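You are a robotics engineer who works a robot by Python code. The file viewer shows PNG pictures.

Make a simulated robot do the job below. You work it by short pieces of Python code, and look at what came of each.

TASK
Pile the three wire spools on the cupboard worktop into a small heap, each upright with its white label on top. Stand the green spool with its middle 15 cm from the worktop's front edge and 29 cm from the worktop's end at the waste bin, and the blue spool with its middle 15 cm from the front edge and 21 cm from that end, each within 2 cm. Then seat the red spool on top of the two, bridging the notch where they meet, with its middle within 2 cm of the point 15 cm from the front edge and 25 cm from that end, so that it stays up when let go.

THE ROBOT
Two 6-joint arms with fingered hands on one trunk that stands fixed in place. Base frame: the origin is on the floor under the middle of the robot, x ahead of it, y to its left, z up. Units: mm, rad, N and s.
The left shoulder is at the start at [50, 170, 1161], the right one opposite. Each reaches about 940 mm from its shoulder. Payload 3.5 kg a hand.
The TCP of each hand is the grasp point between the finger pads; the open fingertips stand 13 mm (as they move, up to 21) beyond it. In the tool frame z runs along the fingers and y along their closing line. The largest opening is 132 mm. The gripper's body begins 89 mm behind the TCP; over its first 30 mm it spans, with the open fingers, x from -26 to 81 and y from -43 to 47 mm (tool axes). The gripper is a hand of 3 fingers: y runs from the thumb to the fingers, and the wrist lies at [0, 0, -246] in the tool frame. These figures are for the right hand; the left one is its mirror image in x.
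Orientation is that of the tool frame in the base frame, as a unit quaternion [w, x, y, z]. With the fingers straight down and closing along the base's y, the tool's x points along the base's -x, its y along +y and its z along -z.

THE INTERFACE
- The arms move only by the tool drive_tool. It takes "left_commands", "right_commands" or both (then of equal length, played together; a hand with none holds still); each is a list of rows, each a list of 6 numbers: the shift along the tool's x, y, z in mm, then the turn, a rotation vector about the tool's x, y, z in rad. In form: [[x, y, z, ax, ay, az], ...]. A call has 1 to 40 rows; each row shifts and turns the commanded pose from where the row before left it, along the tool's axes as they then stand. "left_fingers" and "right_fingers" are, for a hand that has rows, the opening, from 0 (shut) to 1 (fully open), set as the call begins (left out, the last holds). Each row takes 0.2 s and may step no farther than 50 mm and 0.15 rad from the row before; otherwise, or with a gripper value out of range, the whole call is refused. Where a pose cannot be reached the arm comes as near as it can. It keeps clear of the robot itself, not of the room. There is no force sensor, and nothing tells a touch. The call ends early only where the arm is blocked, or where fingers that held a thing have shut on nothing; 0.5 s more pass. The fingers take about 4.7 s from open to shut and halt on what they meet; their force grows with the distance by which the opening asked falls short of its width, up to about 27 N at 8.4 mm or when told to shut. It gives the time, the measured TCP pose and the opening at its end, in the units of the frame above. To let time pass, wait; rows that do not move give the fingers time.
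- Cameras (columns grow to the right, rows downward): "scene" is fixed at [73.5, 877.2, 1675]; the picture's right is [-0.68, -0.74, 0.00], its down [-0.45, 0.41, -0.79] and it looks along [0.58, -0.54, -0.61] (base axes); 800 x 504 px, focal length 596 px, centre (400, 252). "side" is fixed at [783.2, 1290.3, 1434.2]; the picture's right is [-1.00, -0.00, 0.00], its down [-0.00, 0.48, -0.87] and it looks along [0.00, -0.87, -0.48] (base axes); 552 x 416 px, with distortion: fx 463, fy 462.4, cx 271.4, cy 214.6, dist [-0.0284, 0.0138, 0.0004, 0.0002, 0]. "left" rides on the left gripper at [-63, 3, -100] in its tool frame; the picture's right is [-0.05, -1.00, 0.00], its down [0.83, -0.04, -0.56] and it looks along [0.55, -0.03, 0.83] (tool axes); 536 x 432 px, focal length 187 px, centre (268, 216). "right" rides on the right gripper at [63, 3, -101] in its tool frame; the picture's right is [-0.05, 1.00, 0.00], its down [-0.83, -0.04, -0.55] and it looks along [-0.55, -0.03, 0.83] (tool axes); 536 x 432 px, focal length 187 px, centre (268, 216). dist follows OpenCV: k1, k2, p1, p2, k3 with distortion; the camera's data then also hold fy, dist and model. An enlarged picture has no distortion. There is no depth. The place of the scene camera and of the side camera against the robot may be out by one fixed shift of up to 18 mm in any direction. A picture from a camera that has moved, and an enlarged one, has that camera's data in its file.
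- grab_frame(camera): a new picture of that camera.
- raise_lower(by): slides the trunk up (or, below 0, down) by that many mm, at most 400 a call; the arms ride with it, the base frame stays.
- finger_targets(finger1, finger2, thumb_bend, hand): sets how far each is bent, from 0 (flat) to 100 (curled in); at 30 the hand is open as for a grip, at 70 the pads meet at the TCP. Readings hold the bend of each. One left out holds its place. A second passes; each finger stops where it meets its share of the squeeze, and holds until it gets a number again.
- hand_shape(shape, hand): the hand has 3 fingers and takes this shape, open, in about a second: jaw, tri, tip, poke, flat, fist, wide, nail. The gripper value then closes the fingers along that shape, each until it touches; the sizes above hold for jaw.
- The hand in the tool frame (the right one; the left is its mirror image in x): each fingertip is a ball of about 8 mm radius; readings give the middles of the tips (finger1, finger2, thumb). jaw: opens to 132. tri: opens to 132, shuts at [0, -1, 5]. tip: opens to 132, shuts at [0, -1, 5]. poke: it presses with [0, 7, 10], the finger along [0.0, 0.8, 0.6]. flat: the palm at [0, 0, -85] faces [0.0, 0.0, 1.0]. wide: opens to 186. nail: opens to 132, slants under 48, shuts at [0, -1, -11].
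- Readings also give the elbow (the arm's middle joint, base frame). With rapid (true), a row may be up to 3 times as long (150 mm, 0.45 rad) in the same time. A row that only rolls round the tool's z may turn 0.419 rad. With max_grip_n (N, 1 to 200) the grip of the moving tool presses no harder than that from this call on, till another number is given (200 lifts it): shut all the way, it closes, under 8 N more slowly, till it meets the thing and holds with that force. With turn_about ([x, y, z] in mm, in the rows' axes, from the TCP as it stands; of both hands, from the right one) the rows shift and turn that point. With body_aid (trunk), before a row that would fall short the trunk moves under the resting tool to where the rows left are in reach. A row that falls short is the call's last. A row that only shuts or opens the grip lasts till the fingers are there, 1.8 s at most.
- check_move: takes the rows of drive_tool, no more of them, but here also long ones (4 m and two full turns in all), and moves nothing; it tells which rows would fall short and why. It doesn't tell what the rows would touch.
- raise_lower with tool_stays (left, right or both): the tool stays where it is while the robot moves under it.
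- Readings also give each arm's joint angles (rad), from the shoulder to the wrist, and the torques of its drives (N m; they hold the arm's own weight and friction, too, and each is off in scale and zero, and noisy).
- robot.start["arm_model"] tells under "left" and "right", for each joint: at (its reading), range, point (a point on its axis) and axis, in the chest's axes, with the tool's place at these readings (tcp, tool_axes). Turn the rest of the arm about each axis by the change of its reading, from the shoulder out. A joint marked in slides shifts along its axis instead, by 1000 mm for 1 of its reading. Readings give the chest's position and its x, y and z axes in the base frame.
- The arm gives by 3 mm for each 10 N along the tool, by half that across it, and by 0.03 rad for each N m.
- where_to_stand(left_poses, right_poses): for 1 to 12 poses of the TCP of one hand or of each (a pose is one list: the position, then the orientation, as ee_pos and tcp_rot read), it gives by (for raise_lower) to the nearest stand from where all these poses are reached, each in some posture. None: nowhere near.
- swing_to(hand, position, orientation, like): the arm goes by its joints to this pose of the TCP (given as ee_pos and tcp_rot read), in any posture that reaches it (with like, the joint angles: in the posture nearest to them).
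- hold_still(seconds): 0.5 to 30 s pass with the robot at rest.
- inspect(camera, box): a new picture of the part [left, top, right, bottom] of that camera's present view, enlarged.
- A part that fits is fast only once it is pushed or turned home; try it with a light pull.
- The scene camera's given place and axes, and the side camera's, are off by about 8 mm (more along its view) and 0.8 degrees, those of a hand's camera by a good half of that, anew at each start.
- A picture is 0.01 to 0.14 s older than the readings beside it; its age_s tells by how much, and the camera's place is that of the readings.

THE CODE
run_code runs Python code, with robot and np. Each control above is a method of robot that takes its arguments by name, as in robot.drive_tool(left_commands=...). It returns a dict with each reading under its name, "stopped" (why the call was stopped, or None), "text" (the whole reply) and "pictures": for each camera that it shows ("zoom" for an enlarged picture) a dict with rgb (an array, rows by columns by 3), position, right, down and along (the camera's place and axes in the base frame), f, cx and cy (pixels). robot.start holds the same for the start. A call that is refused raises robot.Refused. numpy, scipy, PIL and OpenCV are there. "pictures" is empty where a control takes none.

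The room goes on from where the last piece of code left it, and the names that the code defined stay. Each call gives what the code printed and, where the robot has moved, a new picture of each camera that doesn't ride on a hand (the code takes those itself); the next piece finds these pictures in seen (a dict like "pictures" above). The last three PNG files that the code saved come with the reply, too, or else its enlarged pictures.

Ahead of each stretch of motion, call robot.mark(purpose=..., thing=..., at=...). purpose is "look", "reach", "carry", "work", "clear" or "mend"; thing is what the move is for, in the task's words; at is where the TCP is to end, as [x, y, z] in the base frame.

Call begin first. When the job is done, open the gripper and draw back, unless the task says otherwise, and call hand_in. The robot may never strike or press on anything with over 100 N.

Request:
begin()

```text
The code runs in /workdir/runs/start0.
time: 0.0
left_ee_pos: [567.4, 355.0, 1121.3]
left_tcp_rot: [0.001, 0.001, 1.0, 0.0]
left_grip_width: 131.9
left_shape: jaw
left_bend: [30.0, 30.0, 30.0]
left_fingertips: [[-11.2, 74.2, 4.9], [11.9, 73.7, 5.3], [0.8, -75.7, 4.4]]
left_joint angles: [0.342, 1.932, 0.0, 0.168, 0.0, -1.932, 1.229]
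left_joint torques: [-0.03, 12.03, -0.28, 8.32, -0.06, 0.0, -0.01]
left_elbow: [480.6, 323.2, 1333.8]
right_ee_pos: [565.3, -170.2, 1098.1]
right_tcp_rot: [0.001, 0.0, 1.0, 0.0]
right_grip_width: 131.9
right_shape: jaw
right_bend: [30.0, 30.0, 30.0]
right_fingertips: [[12.3, 73.7, 3.8], [-12.0, 73.9, 4.1], [-0.2, -75.4, 3.3]]
right_joint angles: [0.003, 1.915, 0.0, 0.127, 0.002, -1.913, -1.573]
right_joint torques: [-0.82, 13.1, -0.08, 8.3, 0.01, 0.05, -0.08]
right_elbow: [472.2, -169.0, 1309.0]
trunk travel left (down, up): [-646.0, 64.0]
chest position: [0.2, 0.9, 1159.8]
chest axes: [[1.0, 0.0, -0.0002], [0.0, 1.0, -0.0002], [0.0002, 0.0002, 1.0]]
at 0 s; pictures: scene, side
```

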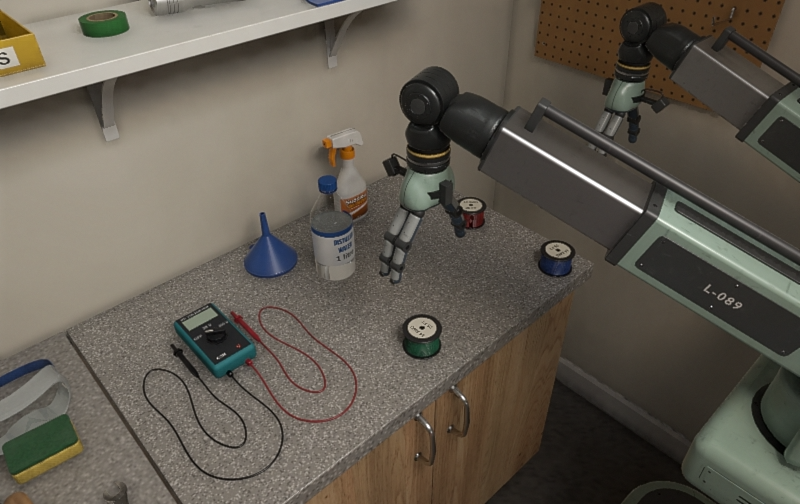

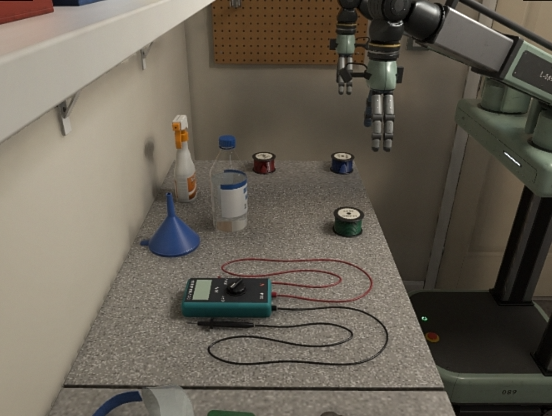

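```python
from PIL import Image
import cv2
print(robot.start.keys())
print(robot.start["arm_model"])
P={}
for c in ['scene','side','left','right']:
    r=robot.grab_frame(camera=c)
    p=r['pictures'][c]
    P[c]=p
    print(c,{k:v for k,v in p.items() if k!='rgb'})
for c in ['left','right']:
    Image.fromarray(P[c]['rgb']).resize((1072,864),Image.LANCZOS).save(c+'.png')
Image.fromarray(P['scene']['rgb']).resize((1600,1008),Image.LANCZOS).save('scene.png')
```

```text
dict_keys(['stopped', 'text', 'time', 'left_ee_pos', 'left_tcp_rot', 'left_grip_width', 'left_shape', 'left_bend', 'left_fingertips', 'left_joint angles', 'left_joint torques', 'left_elbow', 'right_ee_pos', 'right_tcp_rot', 'right_grip_width', 'right_shape', 'right_bend', 'right_fingertips', 'right_joint angles', 'right_joint torques', 'right_elbow', 'trunk travel left (down, up)', 'chest position', 'chest axes', 'pictures', 'arm_model'])
{'left': {'at': [0.34139, 1.93156, 0.00017, 0.1679, 0.0, -1.93156, 1.22958], 'range': [[-1.8675, 1.8675], [0.66323, 2.40855], [0.0, 0.0], [0.0, 0.27925], [-2.86234, 2.86234], [-2.00713, 2.00713], [-3.00197, 3.00197]], 'point': [[49.8, 169.8, -129.3], [49.8, 169.7, 0.7], [314.3, 263.7, 106.7], [479.9, 322.5, 173.1], [479.9, 322.5, 173.1], [568.1, 353.8, 208.4], [568.1, 353.8, 143.4]], 'axis': [[-0.0002, -0.0002, 1.0], [0.3347, -0.9423, -0.0001], [0.0, 0.0, 0.0], [0.8816, 0.3131, 0.3532], [-0.8816, -0.3131, -0.3532], [0.3347, -0.9423, -0.0002], [-0.0002, -0.0003, 1.0]], 'slides': [False, False, False, True, False, False, False], 'tcp': [568.1, 353.9, -37.9], 'tool_axes': [[-1.0, -0.0001, -0.0002], [-0.0001, 1.0, 0.0003], [0.0002, 0.0003, -1.0]]}, 'right': {'at': [0.00314, 1.91445, 0.0, 0.12723, 0.00105, -1.91306, -1.57324], 'range': [[-1.8675, 1.8675], [0.66323, 2.40855],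 [0.0, 0.0], [0.0, 0.27925], [-2.86234, 2.86234], [-2.00713, 2.00713], [-3.00197, 3.00197]], 'point': [[49.8, -170.2, -129.3], [49.8, -170.3, 0.7], [332.3, -171.2, 101.8], [470.9, -171.6, 151.4], [470.9, -171.6, 151.4], [565.0, -171.9, 185.1], [565.1, -171.8, 120.1]], 'axis': [[0.0002, 0.0002, -1.0], [-0.0032, -1.0, -0.0002], [0.0, 0.0, 0.0], [0.9415, -0.003, 0.337], [0.9415, -0.003, 0.337], [-0.0028, -1.0, -0.0013], [0.0015, 0.0012, -1.0]], 'slides': [False, False, False, True, False, False, False], 'tcp': [565.4, -171.6, -61.2], 'tool_axes': [[-1.0, 0.0003, -0.0015], [0.0003, 1.0, 0.0012], [0.0015, 0.0012, -1.0]]}}
scene {'position': array([  73.5,  877.2, 1675. ]), 'right': array([-0.6764, -0.7365,  0.    ]), 'down': array([-0.4486,  0.412 , -0.7931]), 'along': array([ 0.5841, -0.5364, -0.6091]), 'f': 595.5, 'cx': 400.0, 'cy': 252.0, 'age_s': 0.097}
side {'position': array([ 783.2, 1290.3, 1434.2]), 'right': array([-1.   , -0.002,  0.   ]), 'down': array([-0.001 ,  0.4847, -0.8747]), 'along': array([ 0.0018, -0.8747, -0.4847]), 'f': 463.0, 'cx': 271.4, 'cy': 214.6, 'fy': 462.4, 'dist': array([-0.0284,  0.0138,  0.0004,  0.0002,  0.    ]), 'model': 'radial', 'age_s': 0.051}
left {'position': array([ 630.6,  357.1, 1220.6]), 'right': array([ 5.120e-02, -9.986e-01,  5.000e-04]), 'down': array([-0.8319, -0.0423,  0.5533]), 'along': array([-0.5525, -0.0288, -0.8329]), 'f': 186.9, 'cx': 268.0, 'cy': 216.0, 'age_s': 0.028}
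right {'position': array([ 502.5, -168.5, 1196.9]), 'right': array([0.0529, 0.9986, 0.001 ]), 'down': array([ 0.8304, -0.0446,  0.5554]), 'along': array([ 0.5547, -0.0285, -0.8316]), 'f': 186.9, 'cx': 268.0, 'cy': 216.0, 'age_s': 0.036}
at 0 s; pictures: left.png, right.png, scene.png
```

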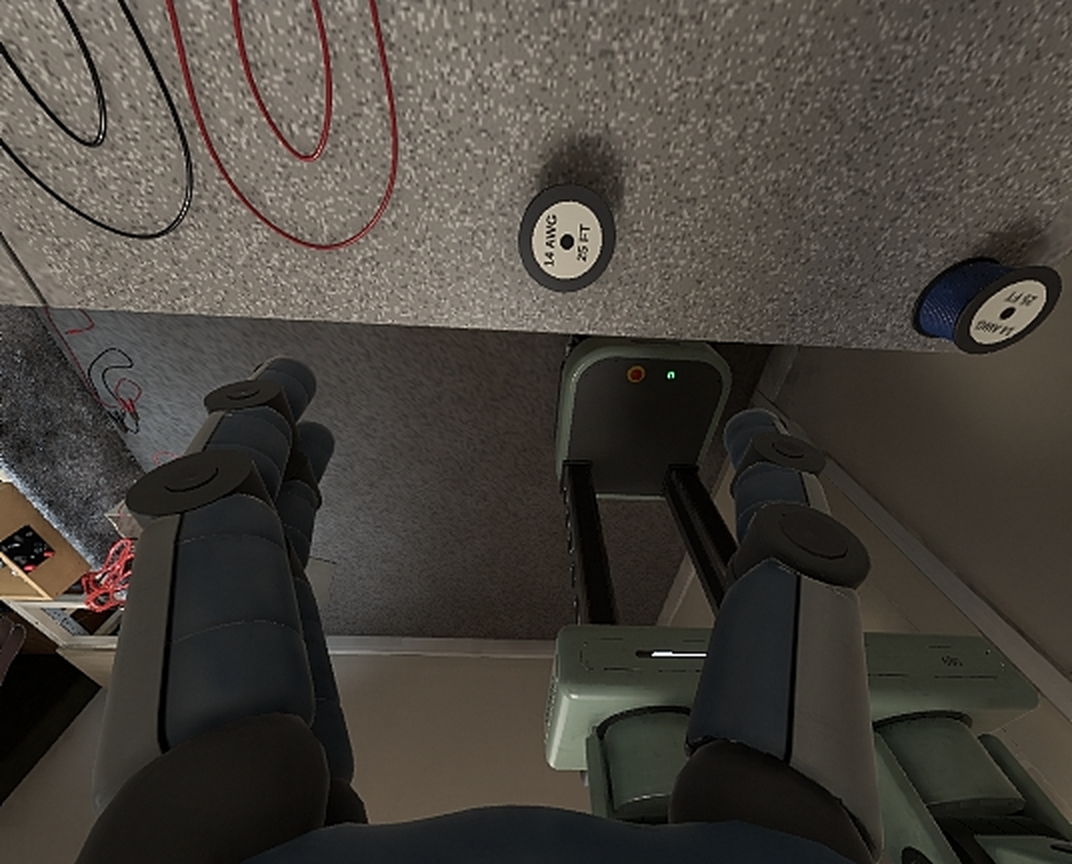

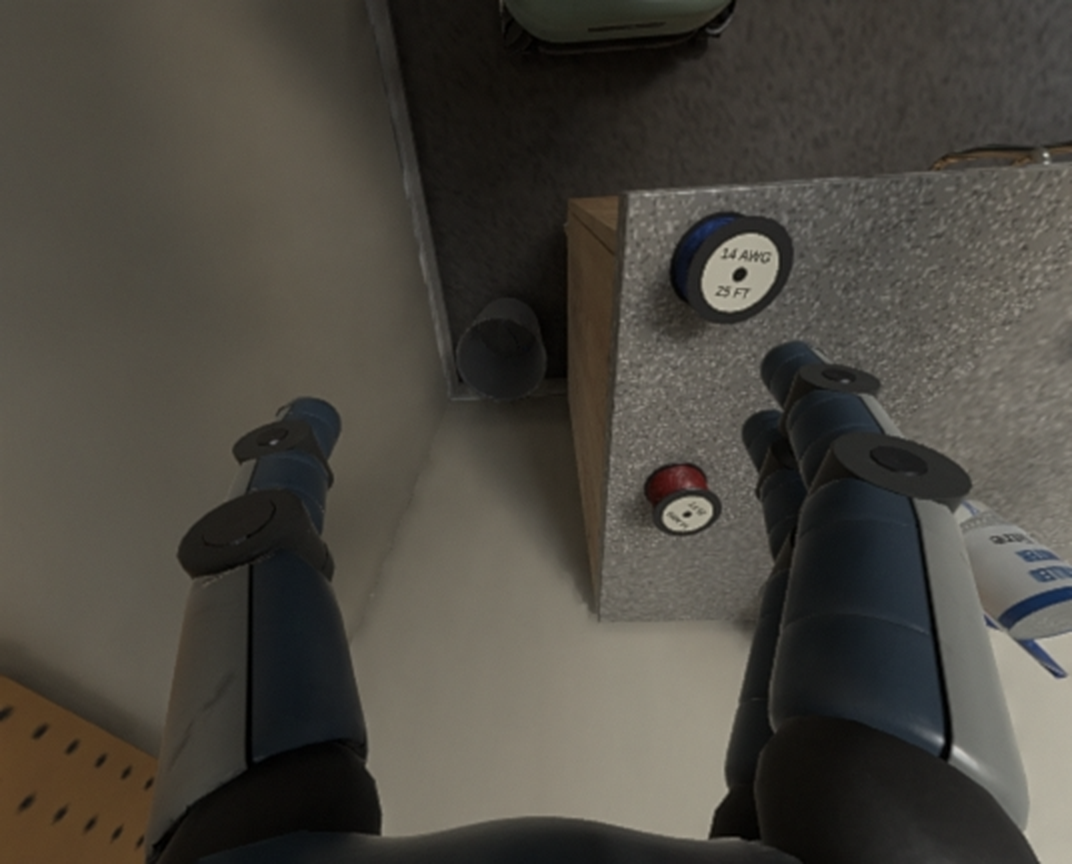

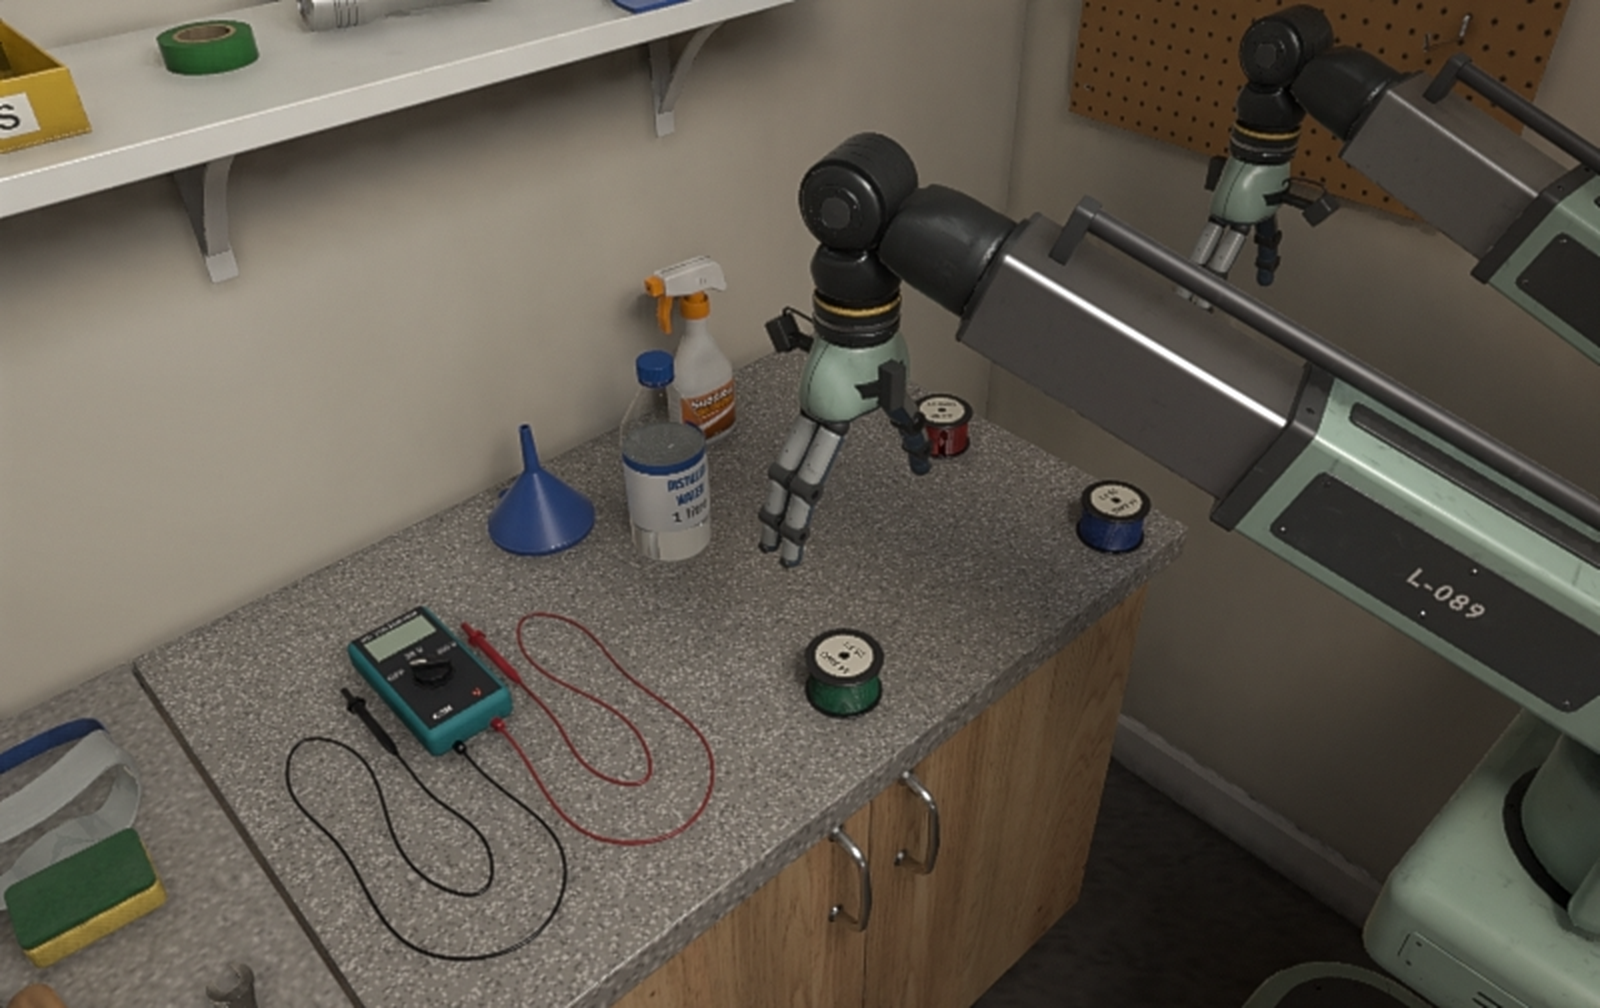

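```python
def zoom(cam,box,name=None):
    r=robot.inspect(camera=cam,box=box)
    p=r['pictures']['zoom']
    if name: Image.fromarray(p['rgb']).save(name+'.png')
    print(name,p['rgb'].shape,{k:v for k,v in p.items() if k!='rgb'})
    return p
Z={}
Z['s1']=zoom('scene',[440,180,620,300],'s1')
Z['s2']=zoom('scene',[370,295,490,385],'s2')
Z['d1']=zoom('side',[240,135,390,250],'d1')
```

```text
s1 (504, 800, 3) {'position': array([  73.5,  877.2, 1675. ]), 'right': array([-0.6764, -0.7365,  0.    ]), 'down': array([-0.4486,  0.412 , -0.7931]), 'along': array([ 0.5841, -0.5364, -0.6091]), 'f': 2501.2, 'cx': -146.0, 'cy': 302.4, 'age_s': 0.097}
s2 (504, 800, 3) {'position': array([  73.5,  877.2, 1675. ]), 'right': array([-0.6764, -0.7365,  0.    ]), 'down': array([-0.4486,  0.412 , -0.7931]), 'along': array([ 0.5841, -0.5364, -0.6091]), 'f': 3335.0, 'cx': 232.0, 'cy': -240.8, 'age_s': 0.097}
d1 (417, 552, 3) {'position': array([ 783.2, 1290.3, 1434.2]), 'right': array([-1.   , -0.002,  0.   ]), 'down': array([-0.001 ,  0.4847, -0.8747]), 'along': array([ 0.0018, -0.8747, -0.4847]), 'f': 1672.7, 'cx': 117.9, 'cy': 288.7, 'age_s': 0.051}
at 0 s; pictures: s1.png, s2.png, d1.png
```

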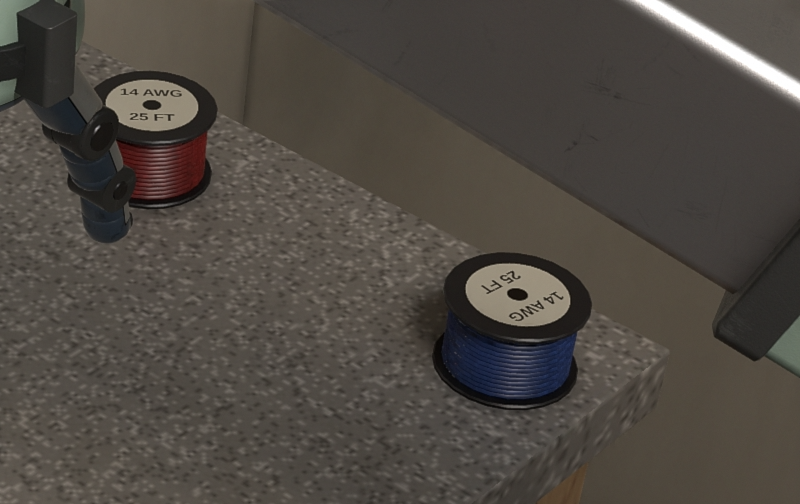

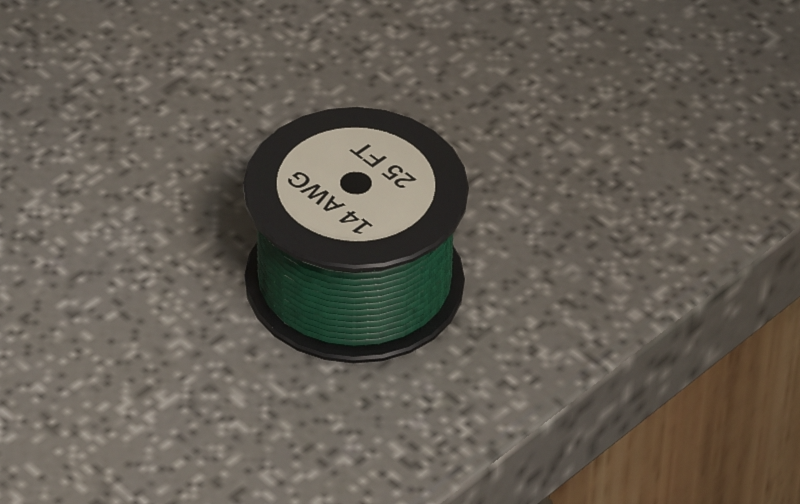

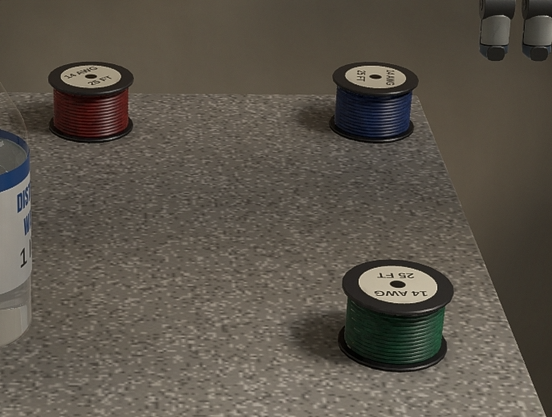

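```python
Z['r1']=zoom('right',[295,80,415,175],'r1')
Z['r2']=zoom('right',[280,220,400,315],'r2')
Z['l1']=zoom('left',[225,80,345,175],'l1')
```

```text
r1 (432, 536, 3) {'position': array([ 502.5, -168.5, 1196.9]), 'right': array([0.0529, 0.9986, 0.001 ]), 'down': array([ 0.8304, -0.0446,  0.5554]), 'along': array([ 0.5547, -0.0285, -0.8316]), 'f': 834.7, 'cx': -120.6, 'cy': 611.3, 'age_s': 0.036}
r2 (432, 536, 3) {'position': array([ 502.5, -168.5, 1196.9]), 'right': array([0.0529, 0.9986, 0.001 ]), 'down': array([ 0.8304, -0.0446,  0.5554]), 'along': array([ 0.5547, -0.0285, -0.8316]), 'f': 834.7, 'cx': -53.6, 'cy': -14.0, 'age_s': 0.036}
l1 (432, 536, 3) {'position': array([ 630.6,  357.1, 1220.6]), 'right': array([ 5.120e-02, -9.986e-01,  5.000e-04]), 'down': array([-0.8319, -0.0423,  0.5533]), 'along': array([-0.5525, -0.0288, -0.8329]), 'f': 834.7, 'cx': 192.1, 'cy': 611.3, 'age_s': 0.028}
at 0 s; pictures: r1.png, r2.png, l1.png
```

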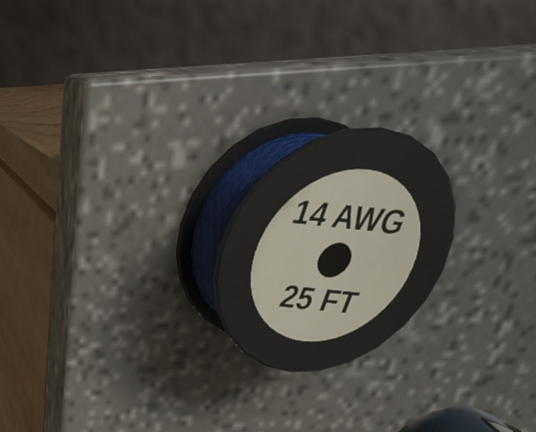

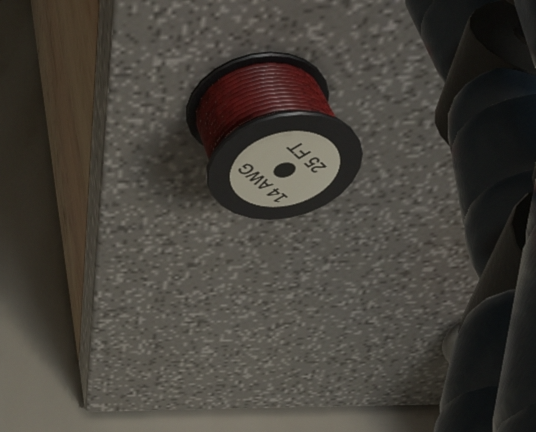

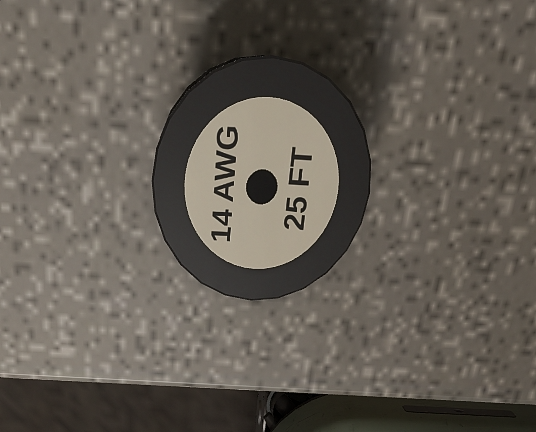

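```python
Z['l2']=zoom('left',[436,110,536,190],'l2')
Z['s3']=zoom('scene',[350,190,510,295],'s3')
Z['d2']=zoom('side',[310,60,440,160],'d2')
```

```text
l2 (432, 536, 3) {'position': array([ 630.6,  357.1, 1220.6]), 'right': array([ 5.120e-02, -9.986e-01,  5.000e-04]), 'down': array([-0.8319, -0.0423,  0.5533]), 'along': array([-0.5525, -0.0288, -0.8329]), 'f': 1001.7, 'cx': -900.5, 'cy': 569.8, 'age_s': 0.028}
s3 (504, 800, 3) {'position': array([  73.5,  877.2, 1675. ]), 'right': array([-0.6764, -0.7365,  0.    ]), 'down': array([-0.4486,  0.412 , -0.7931]), 'along': array([ 0.5841, -0.5364, -0.6091]), 'f': 2858.6, 'cx': 256.0, 'cy': 297.6, 'age_s': 0.097}
d2 (417, 552, 3) {'position': array([ 783.2, 1290.3, 1434.2]), 'right': array([-1.   , -0.002,  0.   ]), 'down': array([-0.001 ,  0.4847, -0.8747]), 'along': array([ 0.0018, -0.8747, -0.4847]), 'f': 1909.1, 'cx': -153.6, 'cy': 642.6, 'age_s': 0.051}
at 0 s; pictures: l2.png, s3.png, d2.png
```

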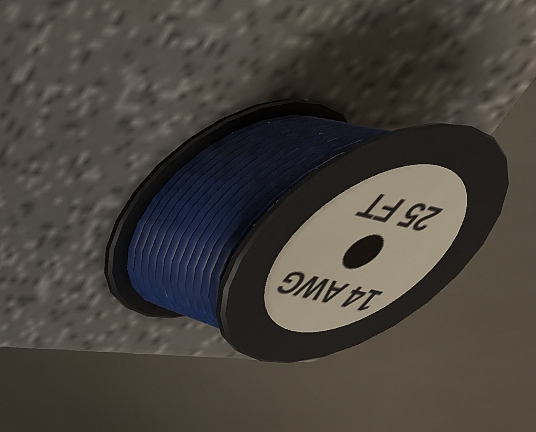

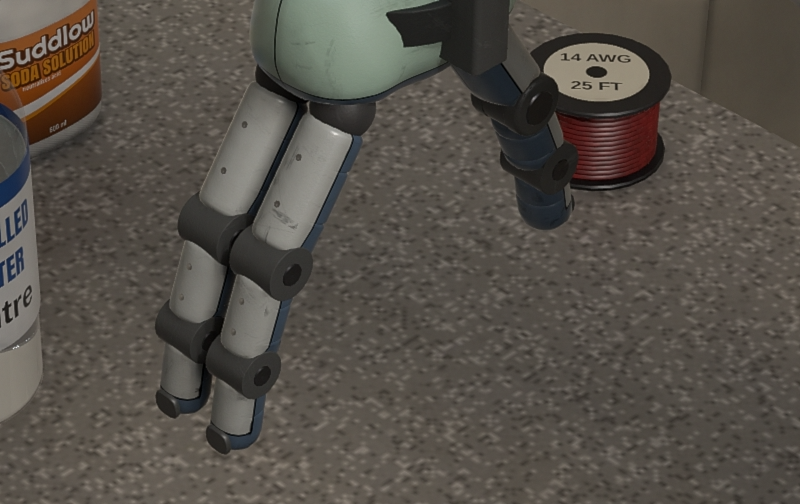

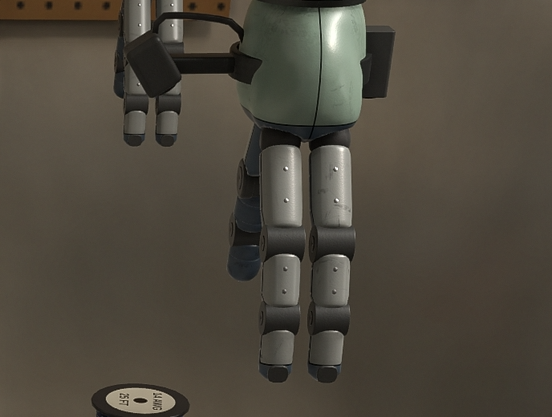

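```python
def ray(p,u,v):
    d=p['along']+p['right']*(u-p['cx'])/p['f']+p['down']*(v-p['cy'])/p.get('fy',p['f'])
    return np.array(p['position'],float),d/np.linalg.norm(d)
def proj(p,X):
    d=np.array(X,float)-p['position']
    z=d@p['along']
    return np.stack([p['cx']+p['f']*(d@p['right'])/z,p['cy']+p.get('fy',p['f'])*(d@p['down'])/z],-1)
def tri(obs):
    A=np.zeros((3,3));b=np.zeros(3)
    rs=[ray(*o) for o in obs]
    for o,d in rs:
        M=np.eye(3)-np.outer(d,d);A+=M;b+=M@o
    X=np.linalg.solve(A,b)
    return X,[np.round((np.eye(3)-np.outer(d,d))@(o-X),1) for o,d in rs]
def onz(p,u,v,z):
    o,d=ray(p,u,v);return o+d*(z-o[2])/d[2]
np.set_printoptions(precision=2,suppress=True)
obs={'blue':[(Z['s1'],517,294),(Z['d1'],375,76),(Z['r1'],335,259.5),(Z['l2'],363,251.5)],
'red':[(Z['s1'],151.5,104.5),(Z['d1'],91,76),(Z['r2'],285,169.5)],
'green':[(Z['s2'],355.5,182.5),(Z['d1'],398,284),(Z['l1'],261.5,186.5)],
'corner':[(Z['s1'],668,351),(Z['d1'],419,95),(Z['r1'],82,82)]}
for k,o in obs.items():
    print(k,*tri(o))
print(tri(obs['blue'][2:]))
for k,o in obs.items():
    print(k,*tri(o[:2]))
```

```text
blue [568.4  -26.65 917.22] [array([ 7.5, -2.5,  8. ]), array([ 1.8,  2.5, -7.1]), array([-4.3, -0.6, -1.3]), array([-5. ,  0.6,  0.4])]
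red [809.75 -22.48 916.11] [array([ 4.7, -2.8,  8. ]), array([-1.3,  1.9, -4.8]), array([-3.4,  0.9, -3.2])]
green [602.43 334.16 915.09] [array([ 5.4, -1.1,  4.6]), array([ 0.6,  2.9, -5.4]), array([-6. , -1.7,  0.8])]
corner [ 519.57 -100.89  870.  ] [array([ 7.5, -2.7,  7.6]), array([-1.8,  3.3, -7.2]), array([-5.7, -0.7, -0.3])]
(array([563.57, -27.53, 916.59]), [array([ 0.4, -0.1,  0. ]), array([-0.4,  0.1, -0. ])])
blue [573.82 -29.21 915.89] [array([ 3.9, -3.2,  6.5]), array([-3.9,  3.2, -6.5])]
red [811.77 -23.58 917.27] [array([ 3.3, -2.4,  6.2]), array([-3.3,  2.4, -6.2])]
green [606.03 334.66 914.  ] [array([ 2.9, -2.8,  4.1]), array([-2.9,  2.8, -4.1])]
corner [522.54 -99.37 870.73] [array([ 4.4, -3.8,  7.2]), array([-4.4,  3.8, -7.2])]
at 0 s; pictures: none, as the robot has not moved
```

```python
from scipy.spatial.transform import Rotation as Rot
from scipy.optimize import least_squares
def q2R(q): return Rot.from_quat([q[1],q[2],q[3],q[0]]).as_matrix()
def R2q(R):
    q=Rot.from_matrix(R).as_quat(); return [float(q[3]),float(q[0]),float(q[1]),float(q[2])]
S=robot.start
def tips(S,h): return np.array(S[h+'_ee_pos'])+np.array(S[h+'_fingertips'])@q2R(S[h+'_tcp_rot']).T
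for k in Z: Z[k]['cam']={'s':'scene','d':'side','l':'left','r':'right'}[k[0]]
cams=['scene','side','left','right']
def corr(p,x):
    i=cams.index(p['cam']); d=x[6*i:6*i+6]
    B=np.stack([p['right'],p['down'],p['along']],1)
    B2=B@Rot.from_rotvec(d[3:]).as_matrix()
    q=dict(p); q['position']=p['position']+B@d[:3]+(x[24:27] if i<2 else 0)
    q['right'],q['down'],q['along']=B2.T
    return q
tl,tr=tips(S,'left'),tips(S,'right')
known=[(Z['s3'],187,393,tl[0]),(Z['s3'],238,428,tl[1]),(Z['s3'],545,205,tl[2]),(Z['d2'],277,365,tl[0]),(Z['d2'],326,366,tl[1]),(Z['d2'],244,265,tl[2]),(Z['d2'],136,135,tr[1]),(Z['d2'],168,135,tr[0])]
front=[(Z['l1'],0,375),(Z['l1'],536,401),(Z['l2'],0,346),(Z['l2'],235,357),(Z['r1'],95,83),(Z['r1'],536,53),(Z['d1'],419,95),(Z['d1'],546,417),(Z['s2'],800,231),(Z['s2'],440,500)]
endd=[(Z['r1'],83,90),(Z['r1'],62,430),(Z['r2'],113,0),(Z['r2'],88,405),(Z['d1'],200,93),(Z['d1'],20,92),(Z['s1'],250,128),(Z['s1'],440,229)]
names=['blue','red','green']
def unpack(x):
    zt,zs,cx,cy,th=x[27:32]
    pts={n:np.array([x[32+2*i],x[33+2*i],zs]) for i,n in enumerate(names)}
    pts['corner']=np.array([cx,cy,zt])
    return zt,zs,th,pts
def res(x):
    r=[]
    for i in range(4):
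        r+=list(x[6*i:6*i+3]/(np.array([5,5,8]) if i<2 else np.array([3,3,4])))+list(x[6*i+3:6*i+6]/np.radians(.6 if i<2 else .35))
    r+=list(x[24:27]/8)
    zt,zs,th,pts=unpack(x)
    def perp(p,u,v,X):
        o,d=ray(corr(p,x),u,v); return np.cross(d,X-o)
    for k,o in obs.items():
        for p,u,v in o: r+=list(perp(p,u,v,pts[k])/(2 if k=='corner' else .8))
    for p,u,v,X in known: r+=list(perp(p,u,v,X)/2.5)
    ex=np.array([np.cos(th),np.sin(th),0]);ey=np.array([-np.sin(th),np.cos(th),0])
    for L,e in ((front,ey),(endd,ex)):
        for p,u,v in L:
            o,d=ray(corr(p,x),u,v); n=np.cross(d,e);n/=np.linalg.norm(n)
            r.append(n@(pts['corner']-o)/1.5)
    return np.array(r)
x0=np.r_[np.zeros(27),871,916,517,-100,0,565,-27,808,-22,600,334]
sol=least_squares(res,x0,x_scale='jac');X=sol.x
sd=np.sqrt(np.diag(np.linalg.inv(sol.jac.T@sol.jac)))
print(sol.cost,unpack(X));print(sd[27:])
for i in range(4): print(cams[i],X[6*i:6*i+3],np.degrees(X[6*i+3:6*i+6]))
print(X[24:27])
zt,zs,th,pts=unpack(X)
for n,p,uv in [('green',Z['l1'],[(152,185),(371,170),(265,56),(258,299)]),('green',Z['s2'],[(244,185),(468,188),(356,107)]),('blue',Z['s1'],[(444,290),(591,300)]),('blue',Z['r1'],[(455,210),(305,371),(370,128)]),('red',Z['r2'],[(362,152),(207,180),(270,219)])]:
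    print(n,[round(np.linalg.norm(onz(corr(p,X),u,v,zs)-pts[n]),1) for u,v in uv])
P['scene']['cam']='scene'
print('bottle',onz(corr(P['scene'],X),335,265,zt),'spray',onz(corr(P['scene'],X),352,212,zt))
```

```text
6.03872631560925 (np.float64(870.9852285952477), np.float64(917.1380753612377), np.float64(-0.00036871525583800696), {'blue': array([566.64, -31.02, 917.14]), 'red': array([804.08, -27.44, 917.14]), 'green': array([599.08, 330.81, 917.14]), 'corner': array([ 516.2 , -103.68,  870.99])})
[2.01 1.67 1.57 2.98 0.   1.35 2.69 1.85 2.86 1.22 1.7 ]
scene [ 1.82 -0.44  1.71] [-0.42 -0.12  0.51]
side [ 1.09 -0.98  2.98] [ 0.15 -0.01 -0.33]
left [ 1.04 -0.95 -2.51] [ 0.04  0.17 -0.08]
right [-1.65  1.28  1.46] [-0.07 -0.22  0.14]
[-4.43 -8.64  0.59]
green [np.float64(35.9), np.float64(35.6), np.float64(35.5), np.float64(35.6)]
green [np.float64(35.4), np.float64(35.7), np.float64(34.5)]
blue [np.float64(35.3), np.float64(35.7)]
blue [np.float64(35.5), np.float64(35.0), np.float64(36.1)]
red [np.float64(35.0), np.float64(36.4), np.float64(34.5)]
bottle [892.61 302.45 870.99] spray [1024.44  148.33  870.99]
at 0 s; pictures: none, as the robot has not moved
```

```python
from scipy.spatial.transform import Slerp
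state=dict(S)
def pose(h): return np.array(state[h+'_ee_pos'],float),q2R(state[h+'_tcp_rot'])
DOWN=np.diag([-1.,1,-1])
def Rz(d): return Rot.from_euler('z',d,degrees=True).as_matrix()
def Ry(d): return Rot.from_euler('y',d,degrees=True).as_matrix()
def ori(yaw=0,tilt=0): return Rz(yaw)@Ry(-tilt)@DOWN
def curve(W,blend=40):
    W=[np.array(w,float) for w in W]; out=[W[0]]
    for i in range(1,len(W)-1):
        a,b,c=W[i-1:i+2]; la,lc=np.linalg.norm(b-a),np.linalg.norm(c-b)
        p=b+(a-b)/la*min(blend,la*(.5 if i>1 else .7)); q=b+(c-b)/lc*min(blend,lc*(.5 if i<len(W)-2 else .7))
        for t in np.linspace(0,1,15): out.append((1-t)**2*p+2*t*(1-t)*b+t*t*q)
    out.append(W[-1]); out=np.array(out)
    s=np.r_[0,np.cumsum(np.linalg.norm(np.diff(out,axis=0),axis=1))]
    return out,s
def plan(h,W,R1=None,step=30,blend=40,rs=(0,1),n=None,start=None):
    p0,R0=start or pose(h); R1=R0 if R1 is None else R1
    c,s=curve([p0]+list(W),blend); rv=Rot.from_matrix(R0.T@R1).as_rotvec()
    N=n or max(2,int(np.ceil(s[-1]/step)))
    while True:
        t=np.arange(1,N+1)/N; u=.35*t+.65*(3*t*t-2*t**3)
        rows=[];p,R=p0,R0
        for ui in u:
            pn=np.array([np.interp(ui*s[-1],s,c[:,k]) for k in range(3)])
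            Rn=R0@Rot.from_rotvec(rv*np.clip((ui-rs[0])/(rs[1]-rs[0]),0,1)).as_matrix()
            rows.append(np.r_[R.T@(pn-p),Rot.from_matrix(R.T@Rn).as_rotvec()]);p,R=pn,Rn
        rows=np.array(rows)
        if n or (np.linalg.norm(rows[:,:3],axis=1).max()<48 and np.linalg.norm(rows[:,3:],axis=1).max()<.145): return rows.tolist()
        N+=1
def report(r,hs):
    state.update({k:v for k,v in r.items() if k!='pictures'})
    print('t',r['time'],'stopped',r['stopped'])
    for h in hs:
        for k in ['ee_pos','tcp_rot','grip_width','bend','fingertips','joint angles','joint torques']: print(' ',h,k,r[h+'_'+k])
    print('  chest',r.get('chest position'))
def drive(h,rows,f=None,**kw):
    a={h+'_commands':rows}
    if f is not None: a[h+'_fingers']=f
    r=robot.drive_tool(**a,**kw); report(r,[h]); return r
C=pts['corner']
T={'green':np.array([C[0]+150,C[1]+290]),'blue':np.array([C[0]+150,C[1]+210]),'red':np.array([C[0]+150,C[1]+250])}
print(T)
def pp(p,R): return [float(v) for v in p]+R2q(R)
print(robot.where_to_stand(left_poses=[pp([599,331,905],DOWN),pp([666,186,905],DOWN)],right_poses=[pp([567,-31,905],ori(-90)),pp([666,106,905],ori(-90)),pp([666,106,990],ori(-90))])['text'])
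for tilt in [15,18,20,22,25]:
    print(tilt,robot.where_to_stand(right_poses=[pp([800,-28,905],ori(11,tilt)),pp([800,-28,975],ori(11,tilt)),pp([662,146,951],ori(11,tilt))])['text'])
```

```text
{'green': array([666.2 , 186.32]), 'blue': array([666.2 , 106.32]), 'red': array([666.2 , 146.32])}
by: None
15 by: None
18 by: None
20 by: None
22 by: None
25 by: 0.0
at 0 s; pictures: scene, side
```

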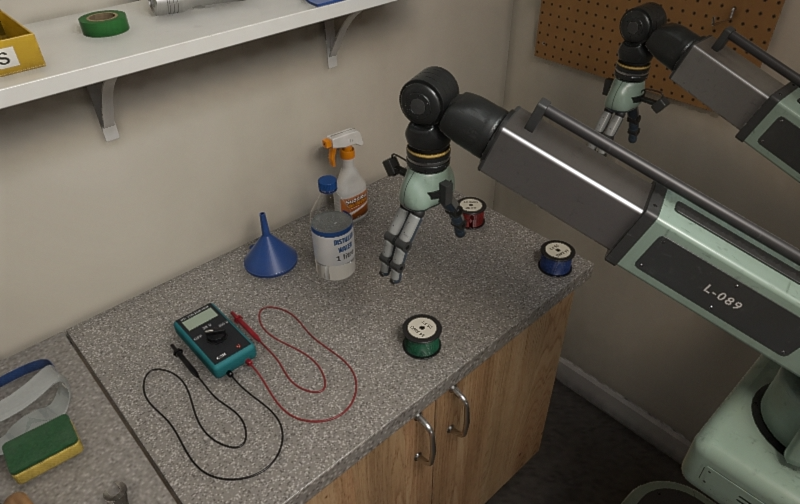

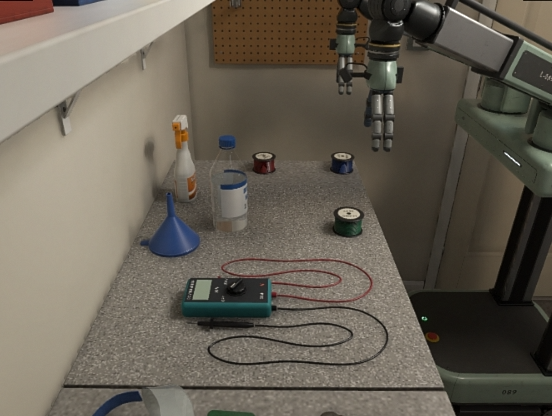

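```python
def chk(h,seq):
    p,R=pose(h);rows=[]
    for pn,Rn in seq:
        pn=np.array(pn,float);rows.append(list(np.r_[R.T@(pn-p),Rot.from_matrix(R.T@Rn).as_rotvec()]));p,R=pn,Rn
    return robot.check_move(**{h+'_commands':[[float(v) for v in r] for r in rows]})['text']
def ext(h,p,R):
    sh=np.array([50,170.6 if h=='left' else -169.4,state['chest position'][2]+.7]); return np.linalg.norm(np.array(p)-246*R[:,2]-sh)-420
for h,p,R in [('left',[599,331,905],DOWN),('left',[666,186,905],DOWN),('right',[567,-31,905],ori(-90)),('right',[666,106,905],ori(-90)),('right',[666,106,990],ori(-90)),('right',[800,-28,905],ori(11,20)),('right',[800,-28,905],ori(11,22)),('right',[662,146,951],ori(11,22))]:
    print(h,p,round(ext(h,p,R)),robot.where_to_stand(**{h+'_poses':[pp(p,R)]})['text'],chk(h,[(p,R)]))
```

```text
left [599, 331, 905] 152 by: 0.0 every row is in reach
left fingertips at the last pose, as now bent (base frame): [[611.0, 404.0, 900.0], [587.0, 404.0, 900.0], [600.0, 255.0, 901.0]]
left [666, 186, 905] 196 by: 0.0 every row is in reach
left fingertips at the last pose, as now bent (base frame): [[679.0, 259.0, 900.0], [655.0, 259.0, 900.0], [667.0, 110.0, 901.0]]
right [567, -31, 905] 115 by: 0.0 every row is in reach
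right fingertips at the last pose, as now bent (base frame): [[641.0, -20.0, 901.0], [641.0, -44.0, 901.0], [492.0, -32.0, 902.0]]
right [666, 106, 905] 255 by: None every row is in reach
right fingertips at the last pose, as now bent (base frame): [[740.0, 117.0, 901.0], [740.0, 93.0, 901.0], [591.0, 105.0, 902.0]]
right [666, 106, 990] 259 by: None every row is in reach
right fingertips at the last pose, as now bent (base frame): [[740.0, 117.0, 986.0], [740.0, 93.0, 986.0], [591.0, 105.0, 987.0]]
right [800, -28, 905] 260 by: None every row is in reach
right fingertips at the last pose, as now bent (base frame): [[777.0, 42.0, 897.0], [799.0, 46.0, 905.0], [816.0, -102.0, 902.0]]
right [800, -28, 905] 252 by: None every row is in reach
right fingertips at the last pose, as now bent (base frame): [[777.0, 42.0, 896.0], [799.0, 46.0, 905.0], [816.0, -102.0, 902.0]]
right [662, 146, 951] 181 by: 0.0 every row is in reach
right fingertips at the last pose, as now bent (base frame): [[639.0, 216.0, 943.0], [661.0, 220.0, 952.0], [678.0, 72.0, 948.0]]
at 0 s; pictures: scene, side
```

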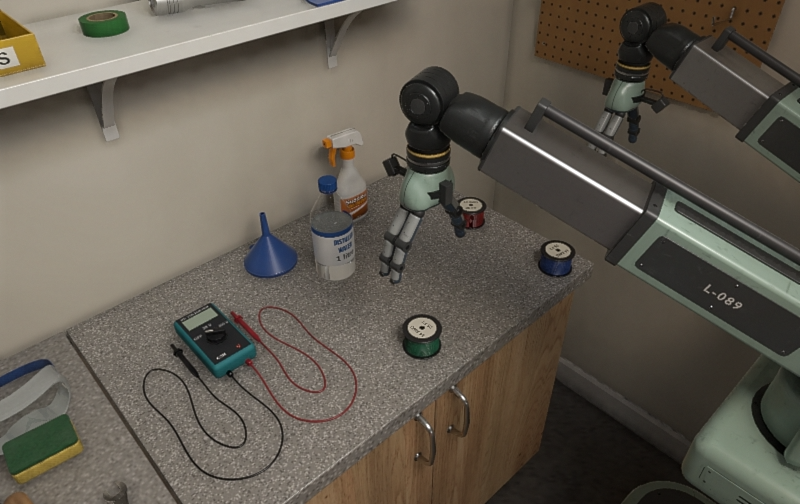

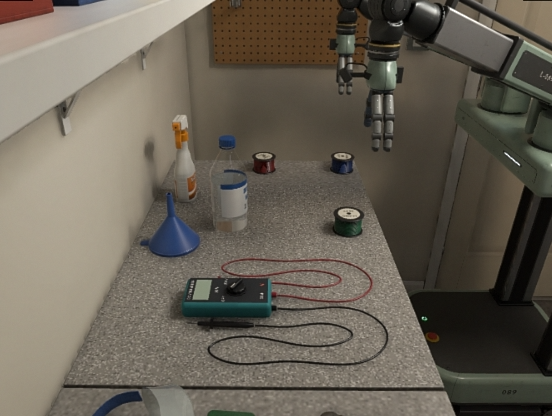

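```python
robot.mark(purpose='reach',thing='green spool',at=[599,331,905])
r=drive('left',plan('left',[[599,331,1010],[599,331,965]],DOWN,step=26),f=0.8)
def hand(h,name=None):
    p=robot.grab_frame(camera=h)['pictures'][h];p['cam']=h
    Image.fromarray(p['rgb']).resize((1072,864),Image.LANCZOS).save((name or h)+'.png');return p
def zoomat(cam,Xp,w,name):
    p=robot.grab_frame(camera=cam)['pictures'][cam];p['cam']=cam
    u,v=proj(corr(p,X),Xp);H,W=p['rgb'].shape[:2];h=w*H/W
    l=int(np.clip(u-w/2,0,W-w));t=int(np.clip(v-h/2,0,H-h))
    q=robot.inspect(camera=cam,box=[l,t,int(l+w),int(t+h)])['pictures']['zoom'];q['cam']=cam
    Image.fromarray(q['rgb']).save(name+'.png');Z[name]=q
    print(name,'expected at',proj(corr(q,X),Xp));return q
hand('left')
zoomat('left',pts['green'],160,'l3')
zoomat('scene',pts['green']+[0,0,20],200,'s4');
```

```text
t 2.4 stopped None
  left ee_pos [598.1, 330.4, 964.9]
  left tcp_rot [0.001, 0.001, 1.0, 0.0]
  left grip_width 105.7
  left bend [38.0, 38.0, 38.0]
  left fingertips [[-11.3, 60.8, 5.1], [12.2, 60.8, 4.7], [0.9, -61.7, 4.4]]
  left joint angles [0.284, 1.66, 0.0, 0.154, 0.0, -1.66, 1.286]
  left joint torques [0.25, 12.94, -0.2, 2.06, -0.02, 0.02, 0.0]
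  chest [0.2, 0.8, 1159.8]
l3 expected at [270.2  220.18]
s4 expected at [400.65 254.36]
at 2 s; pictures: scene, side, left.png, l3.png, s4.png
```

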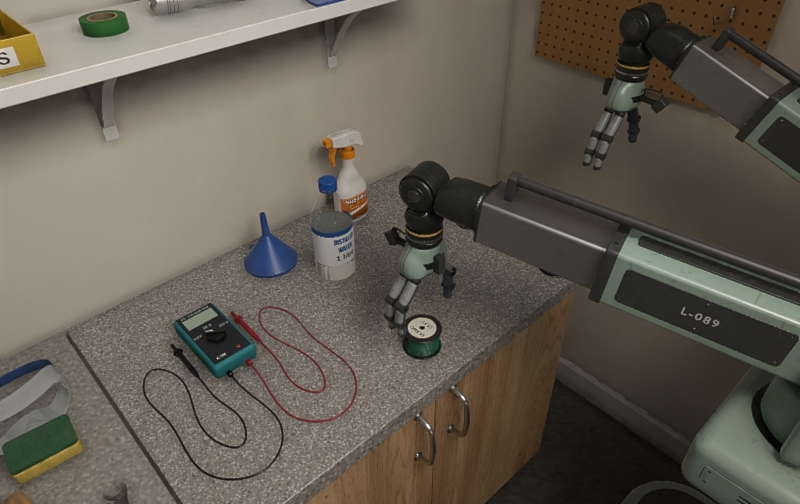

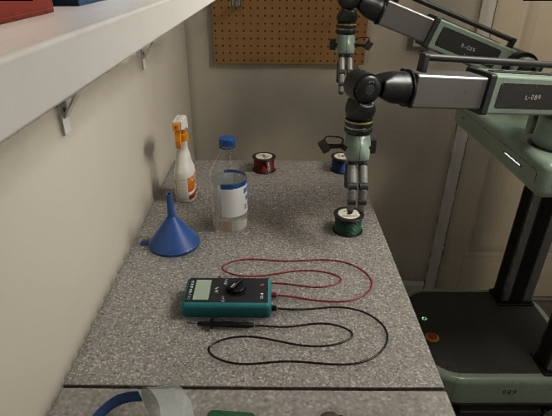

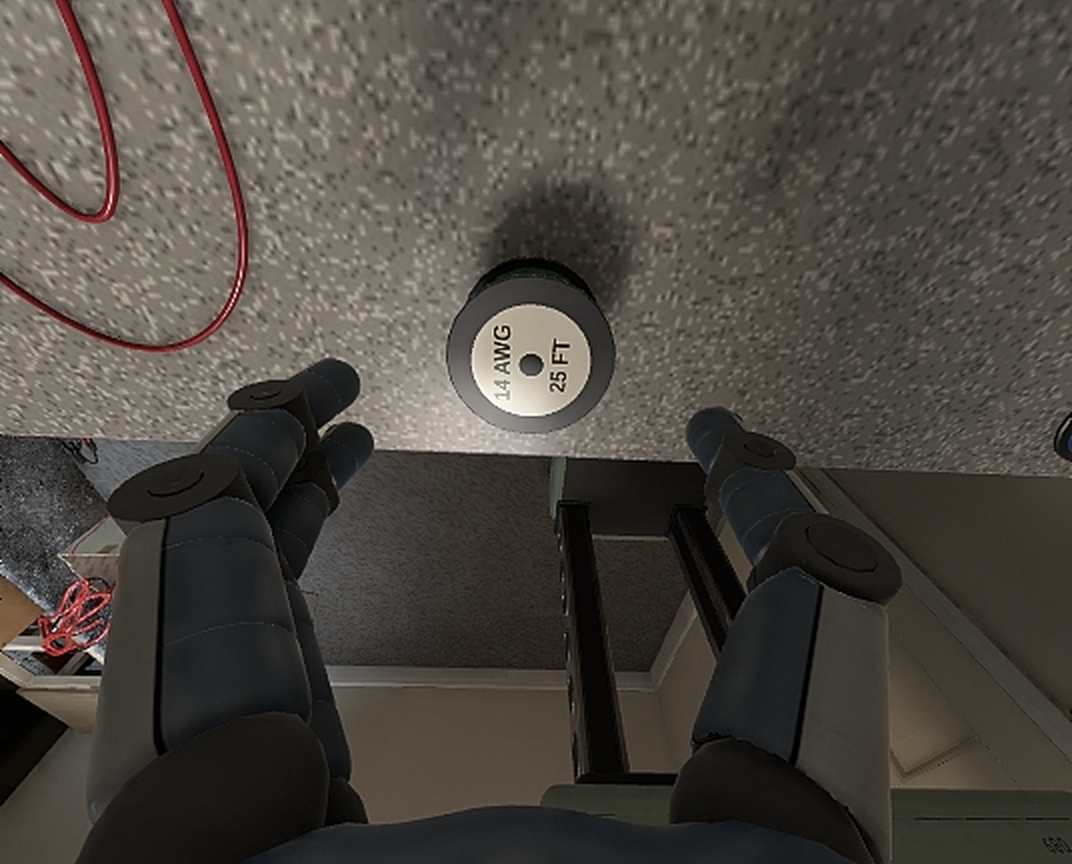

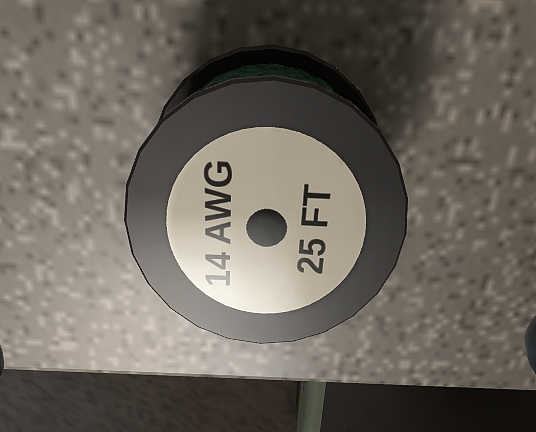

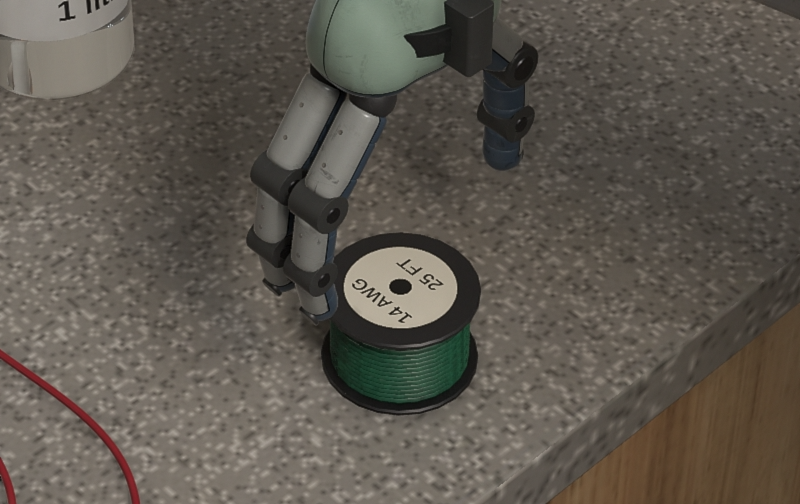

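```python
obs['green'].append((Z['l3'],266.5,227.5)); front+= [(Z['l3'],10,368),(Z['l3'],520,389)]
def refit():
    global X,zt,zs,th,pts
    sol=least_squares(res,X,x_scale='jac');X=sol.x
    zt,zs,th,pts=unpack(X);print(round(sol.cost,1),zt,zs,np.degrees(th),pts)
refit()
g=pts['green']
robot.mark(purpose='reach',thing='green spool',at=[float(g[0]),float(g[1]),904])
r=drive('left',plan('left',[[g[0]+.5,g[1]+.5,904]],DOWN,step=13),f=0.66)
r=drive('left',[[0]*6],f=0.0,max_grip_n=15)
hand('left')
zoomat('scene',pts['green']+[0,0,10],140,'s5');zoomat('side',pts['green']+[0,0,10],100,'d5');
```

```text
7.7 872.2721108083457 918.102393027403 0.005732407498811743 {'blue': array([566.6, -29.4, 918.1]), 'red': array([803.31, -25.83, 918.1 ]), 'green': array([598.8 , 330.92, 918.1 ]), 'corner': array([ 516.3 , -101.9 ,  872.27])}
t 3.9 stopped None
  left ee_pos [601.2, 330.2, 904.0]
  left tcp_rot [0.001, 0.001, 1.0, 0.0]
  left grip_width 85.2
  left bend [44.0, 44.0, 45.0]
  left fingertips [[-11.8, 50.5, 4.8], [11.7, 51.2, 5.6], [0.4, -52.5, 5.0]]
  left joint angles [0.283, 1.555, 0.0, 0.154, 0.0, -1.555, 1.288]
  left joint torques [-0.02, 12.61, -0.02, -0.59, -0.06, 0.07, 0.01]
  chest [0.2, 0.8, 1159.8]
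t 6.8 stopped None
  left ee_pos [601.1, 330.3, 904.5]
  left tcp_rot [0.001, 0.001, 1.0, 0.0]
  left grip_width 51.7
  left bend [59.0, 58.0, 48.0]
  left fingertips [[-12.6, 26.2, 5.2], [11.7, 26.8, 6.1], [0.6, -43.7, 4.2]]
  left joint angles [0.283, 1.557, 0.0, 0.154, -0.002, -1.557, 1.29]
  left joint torques [-0.37, 12.51, -0.25, -0.5, 0.13, -0.03, 0.02]
  chest [0.2, 0.8, 1159.8]
s5 expected at [400.74 255.43]
d5 expected at [277.02 213.52]
at 7 s; pictures: scene, side, left.png, s5.png, d5.png
```

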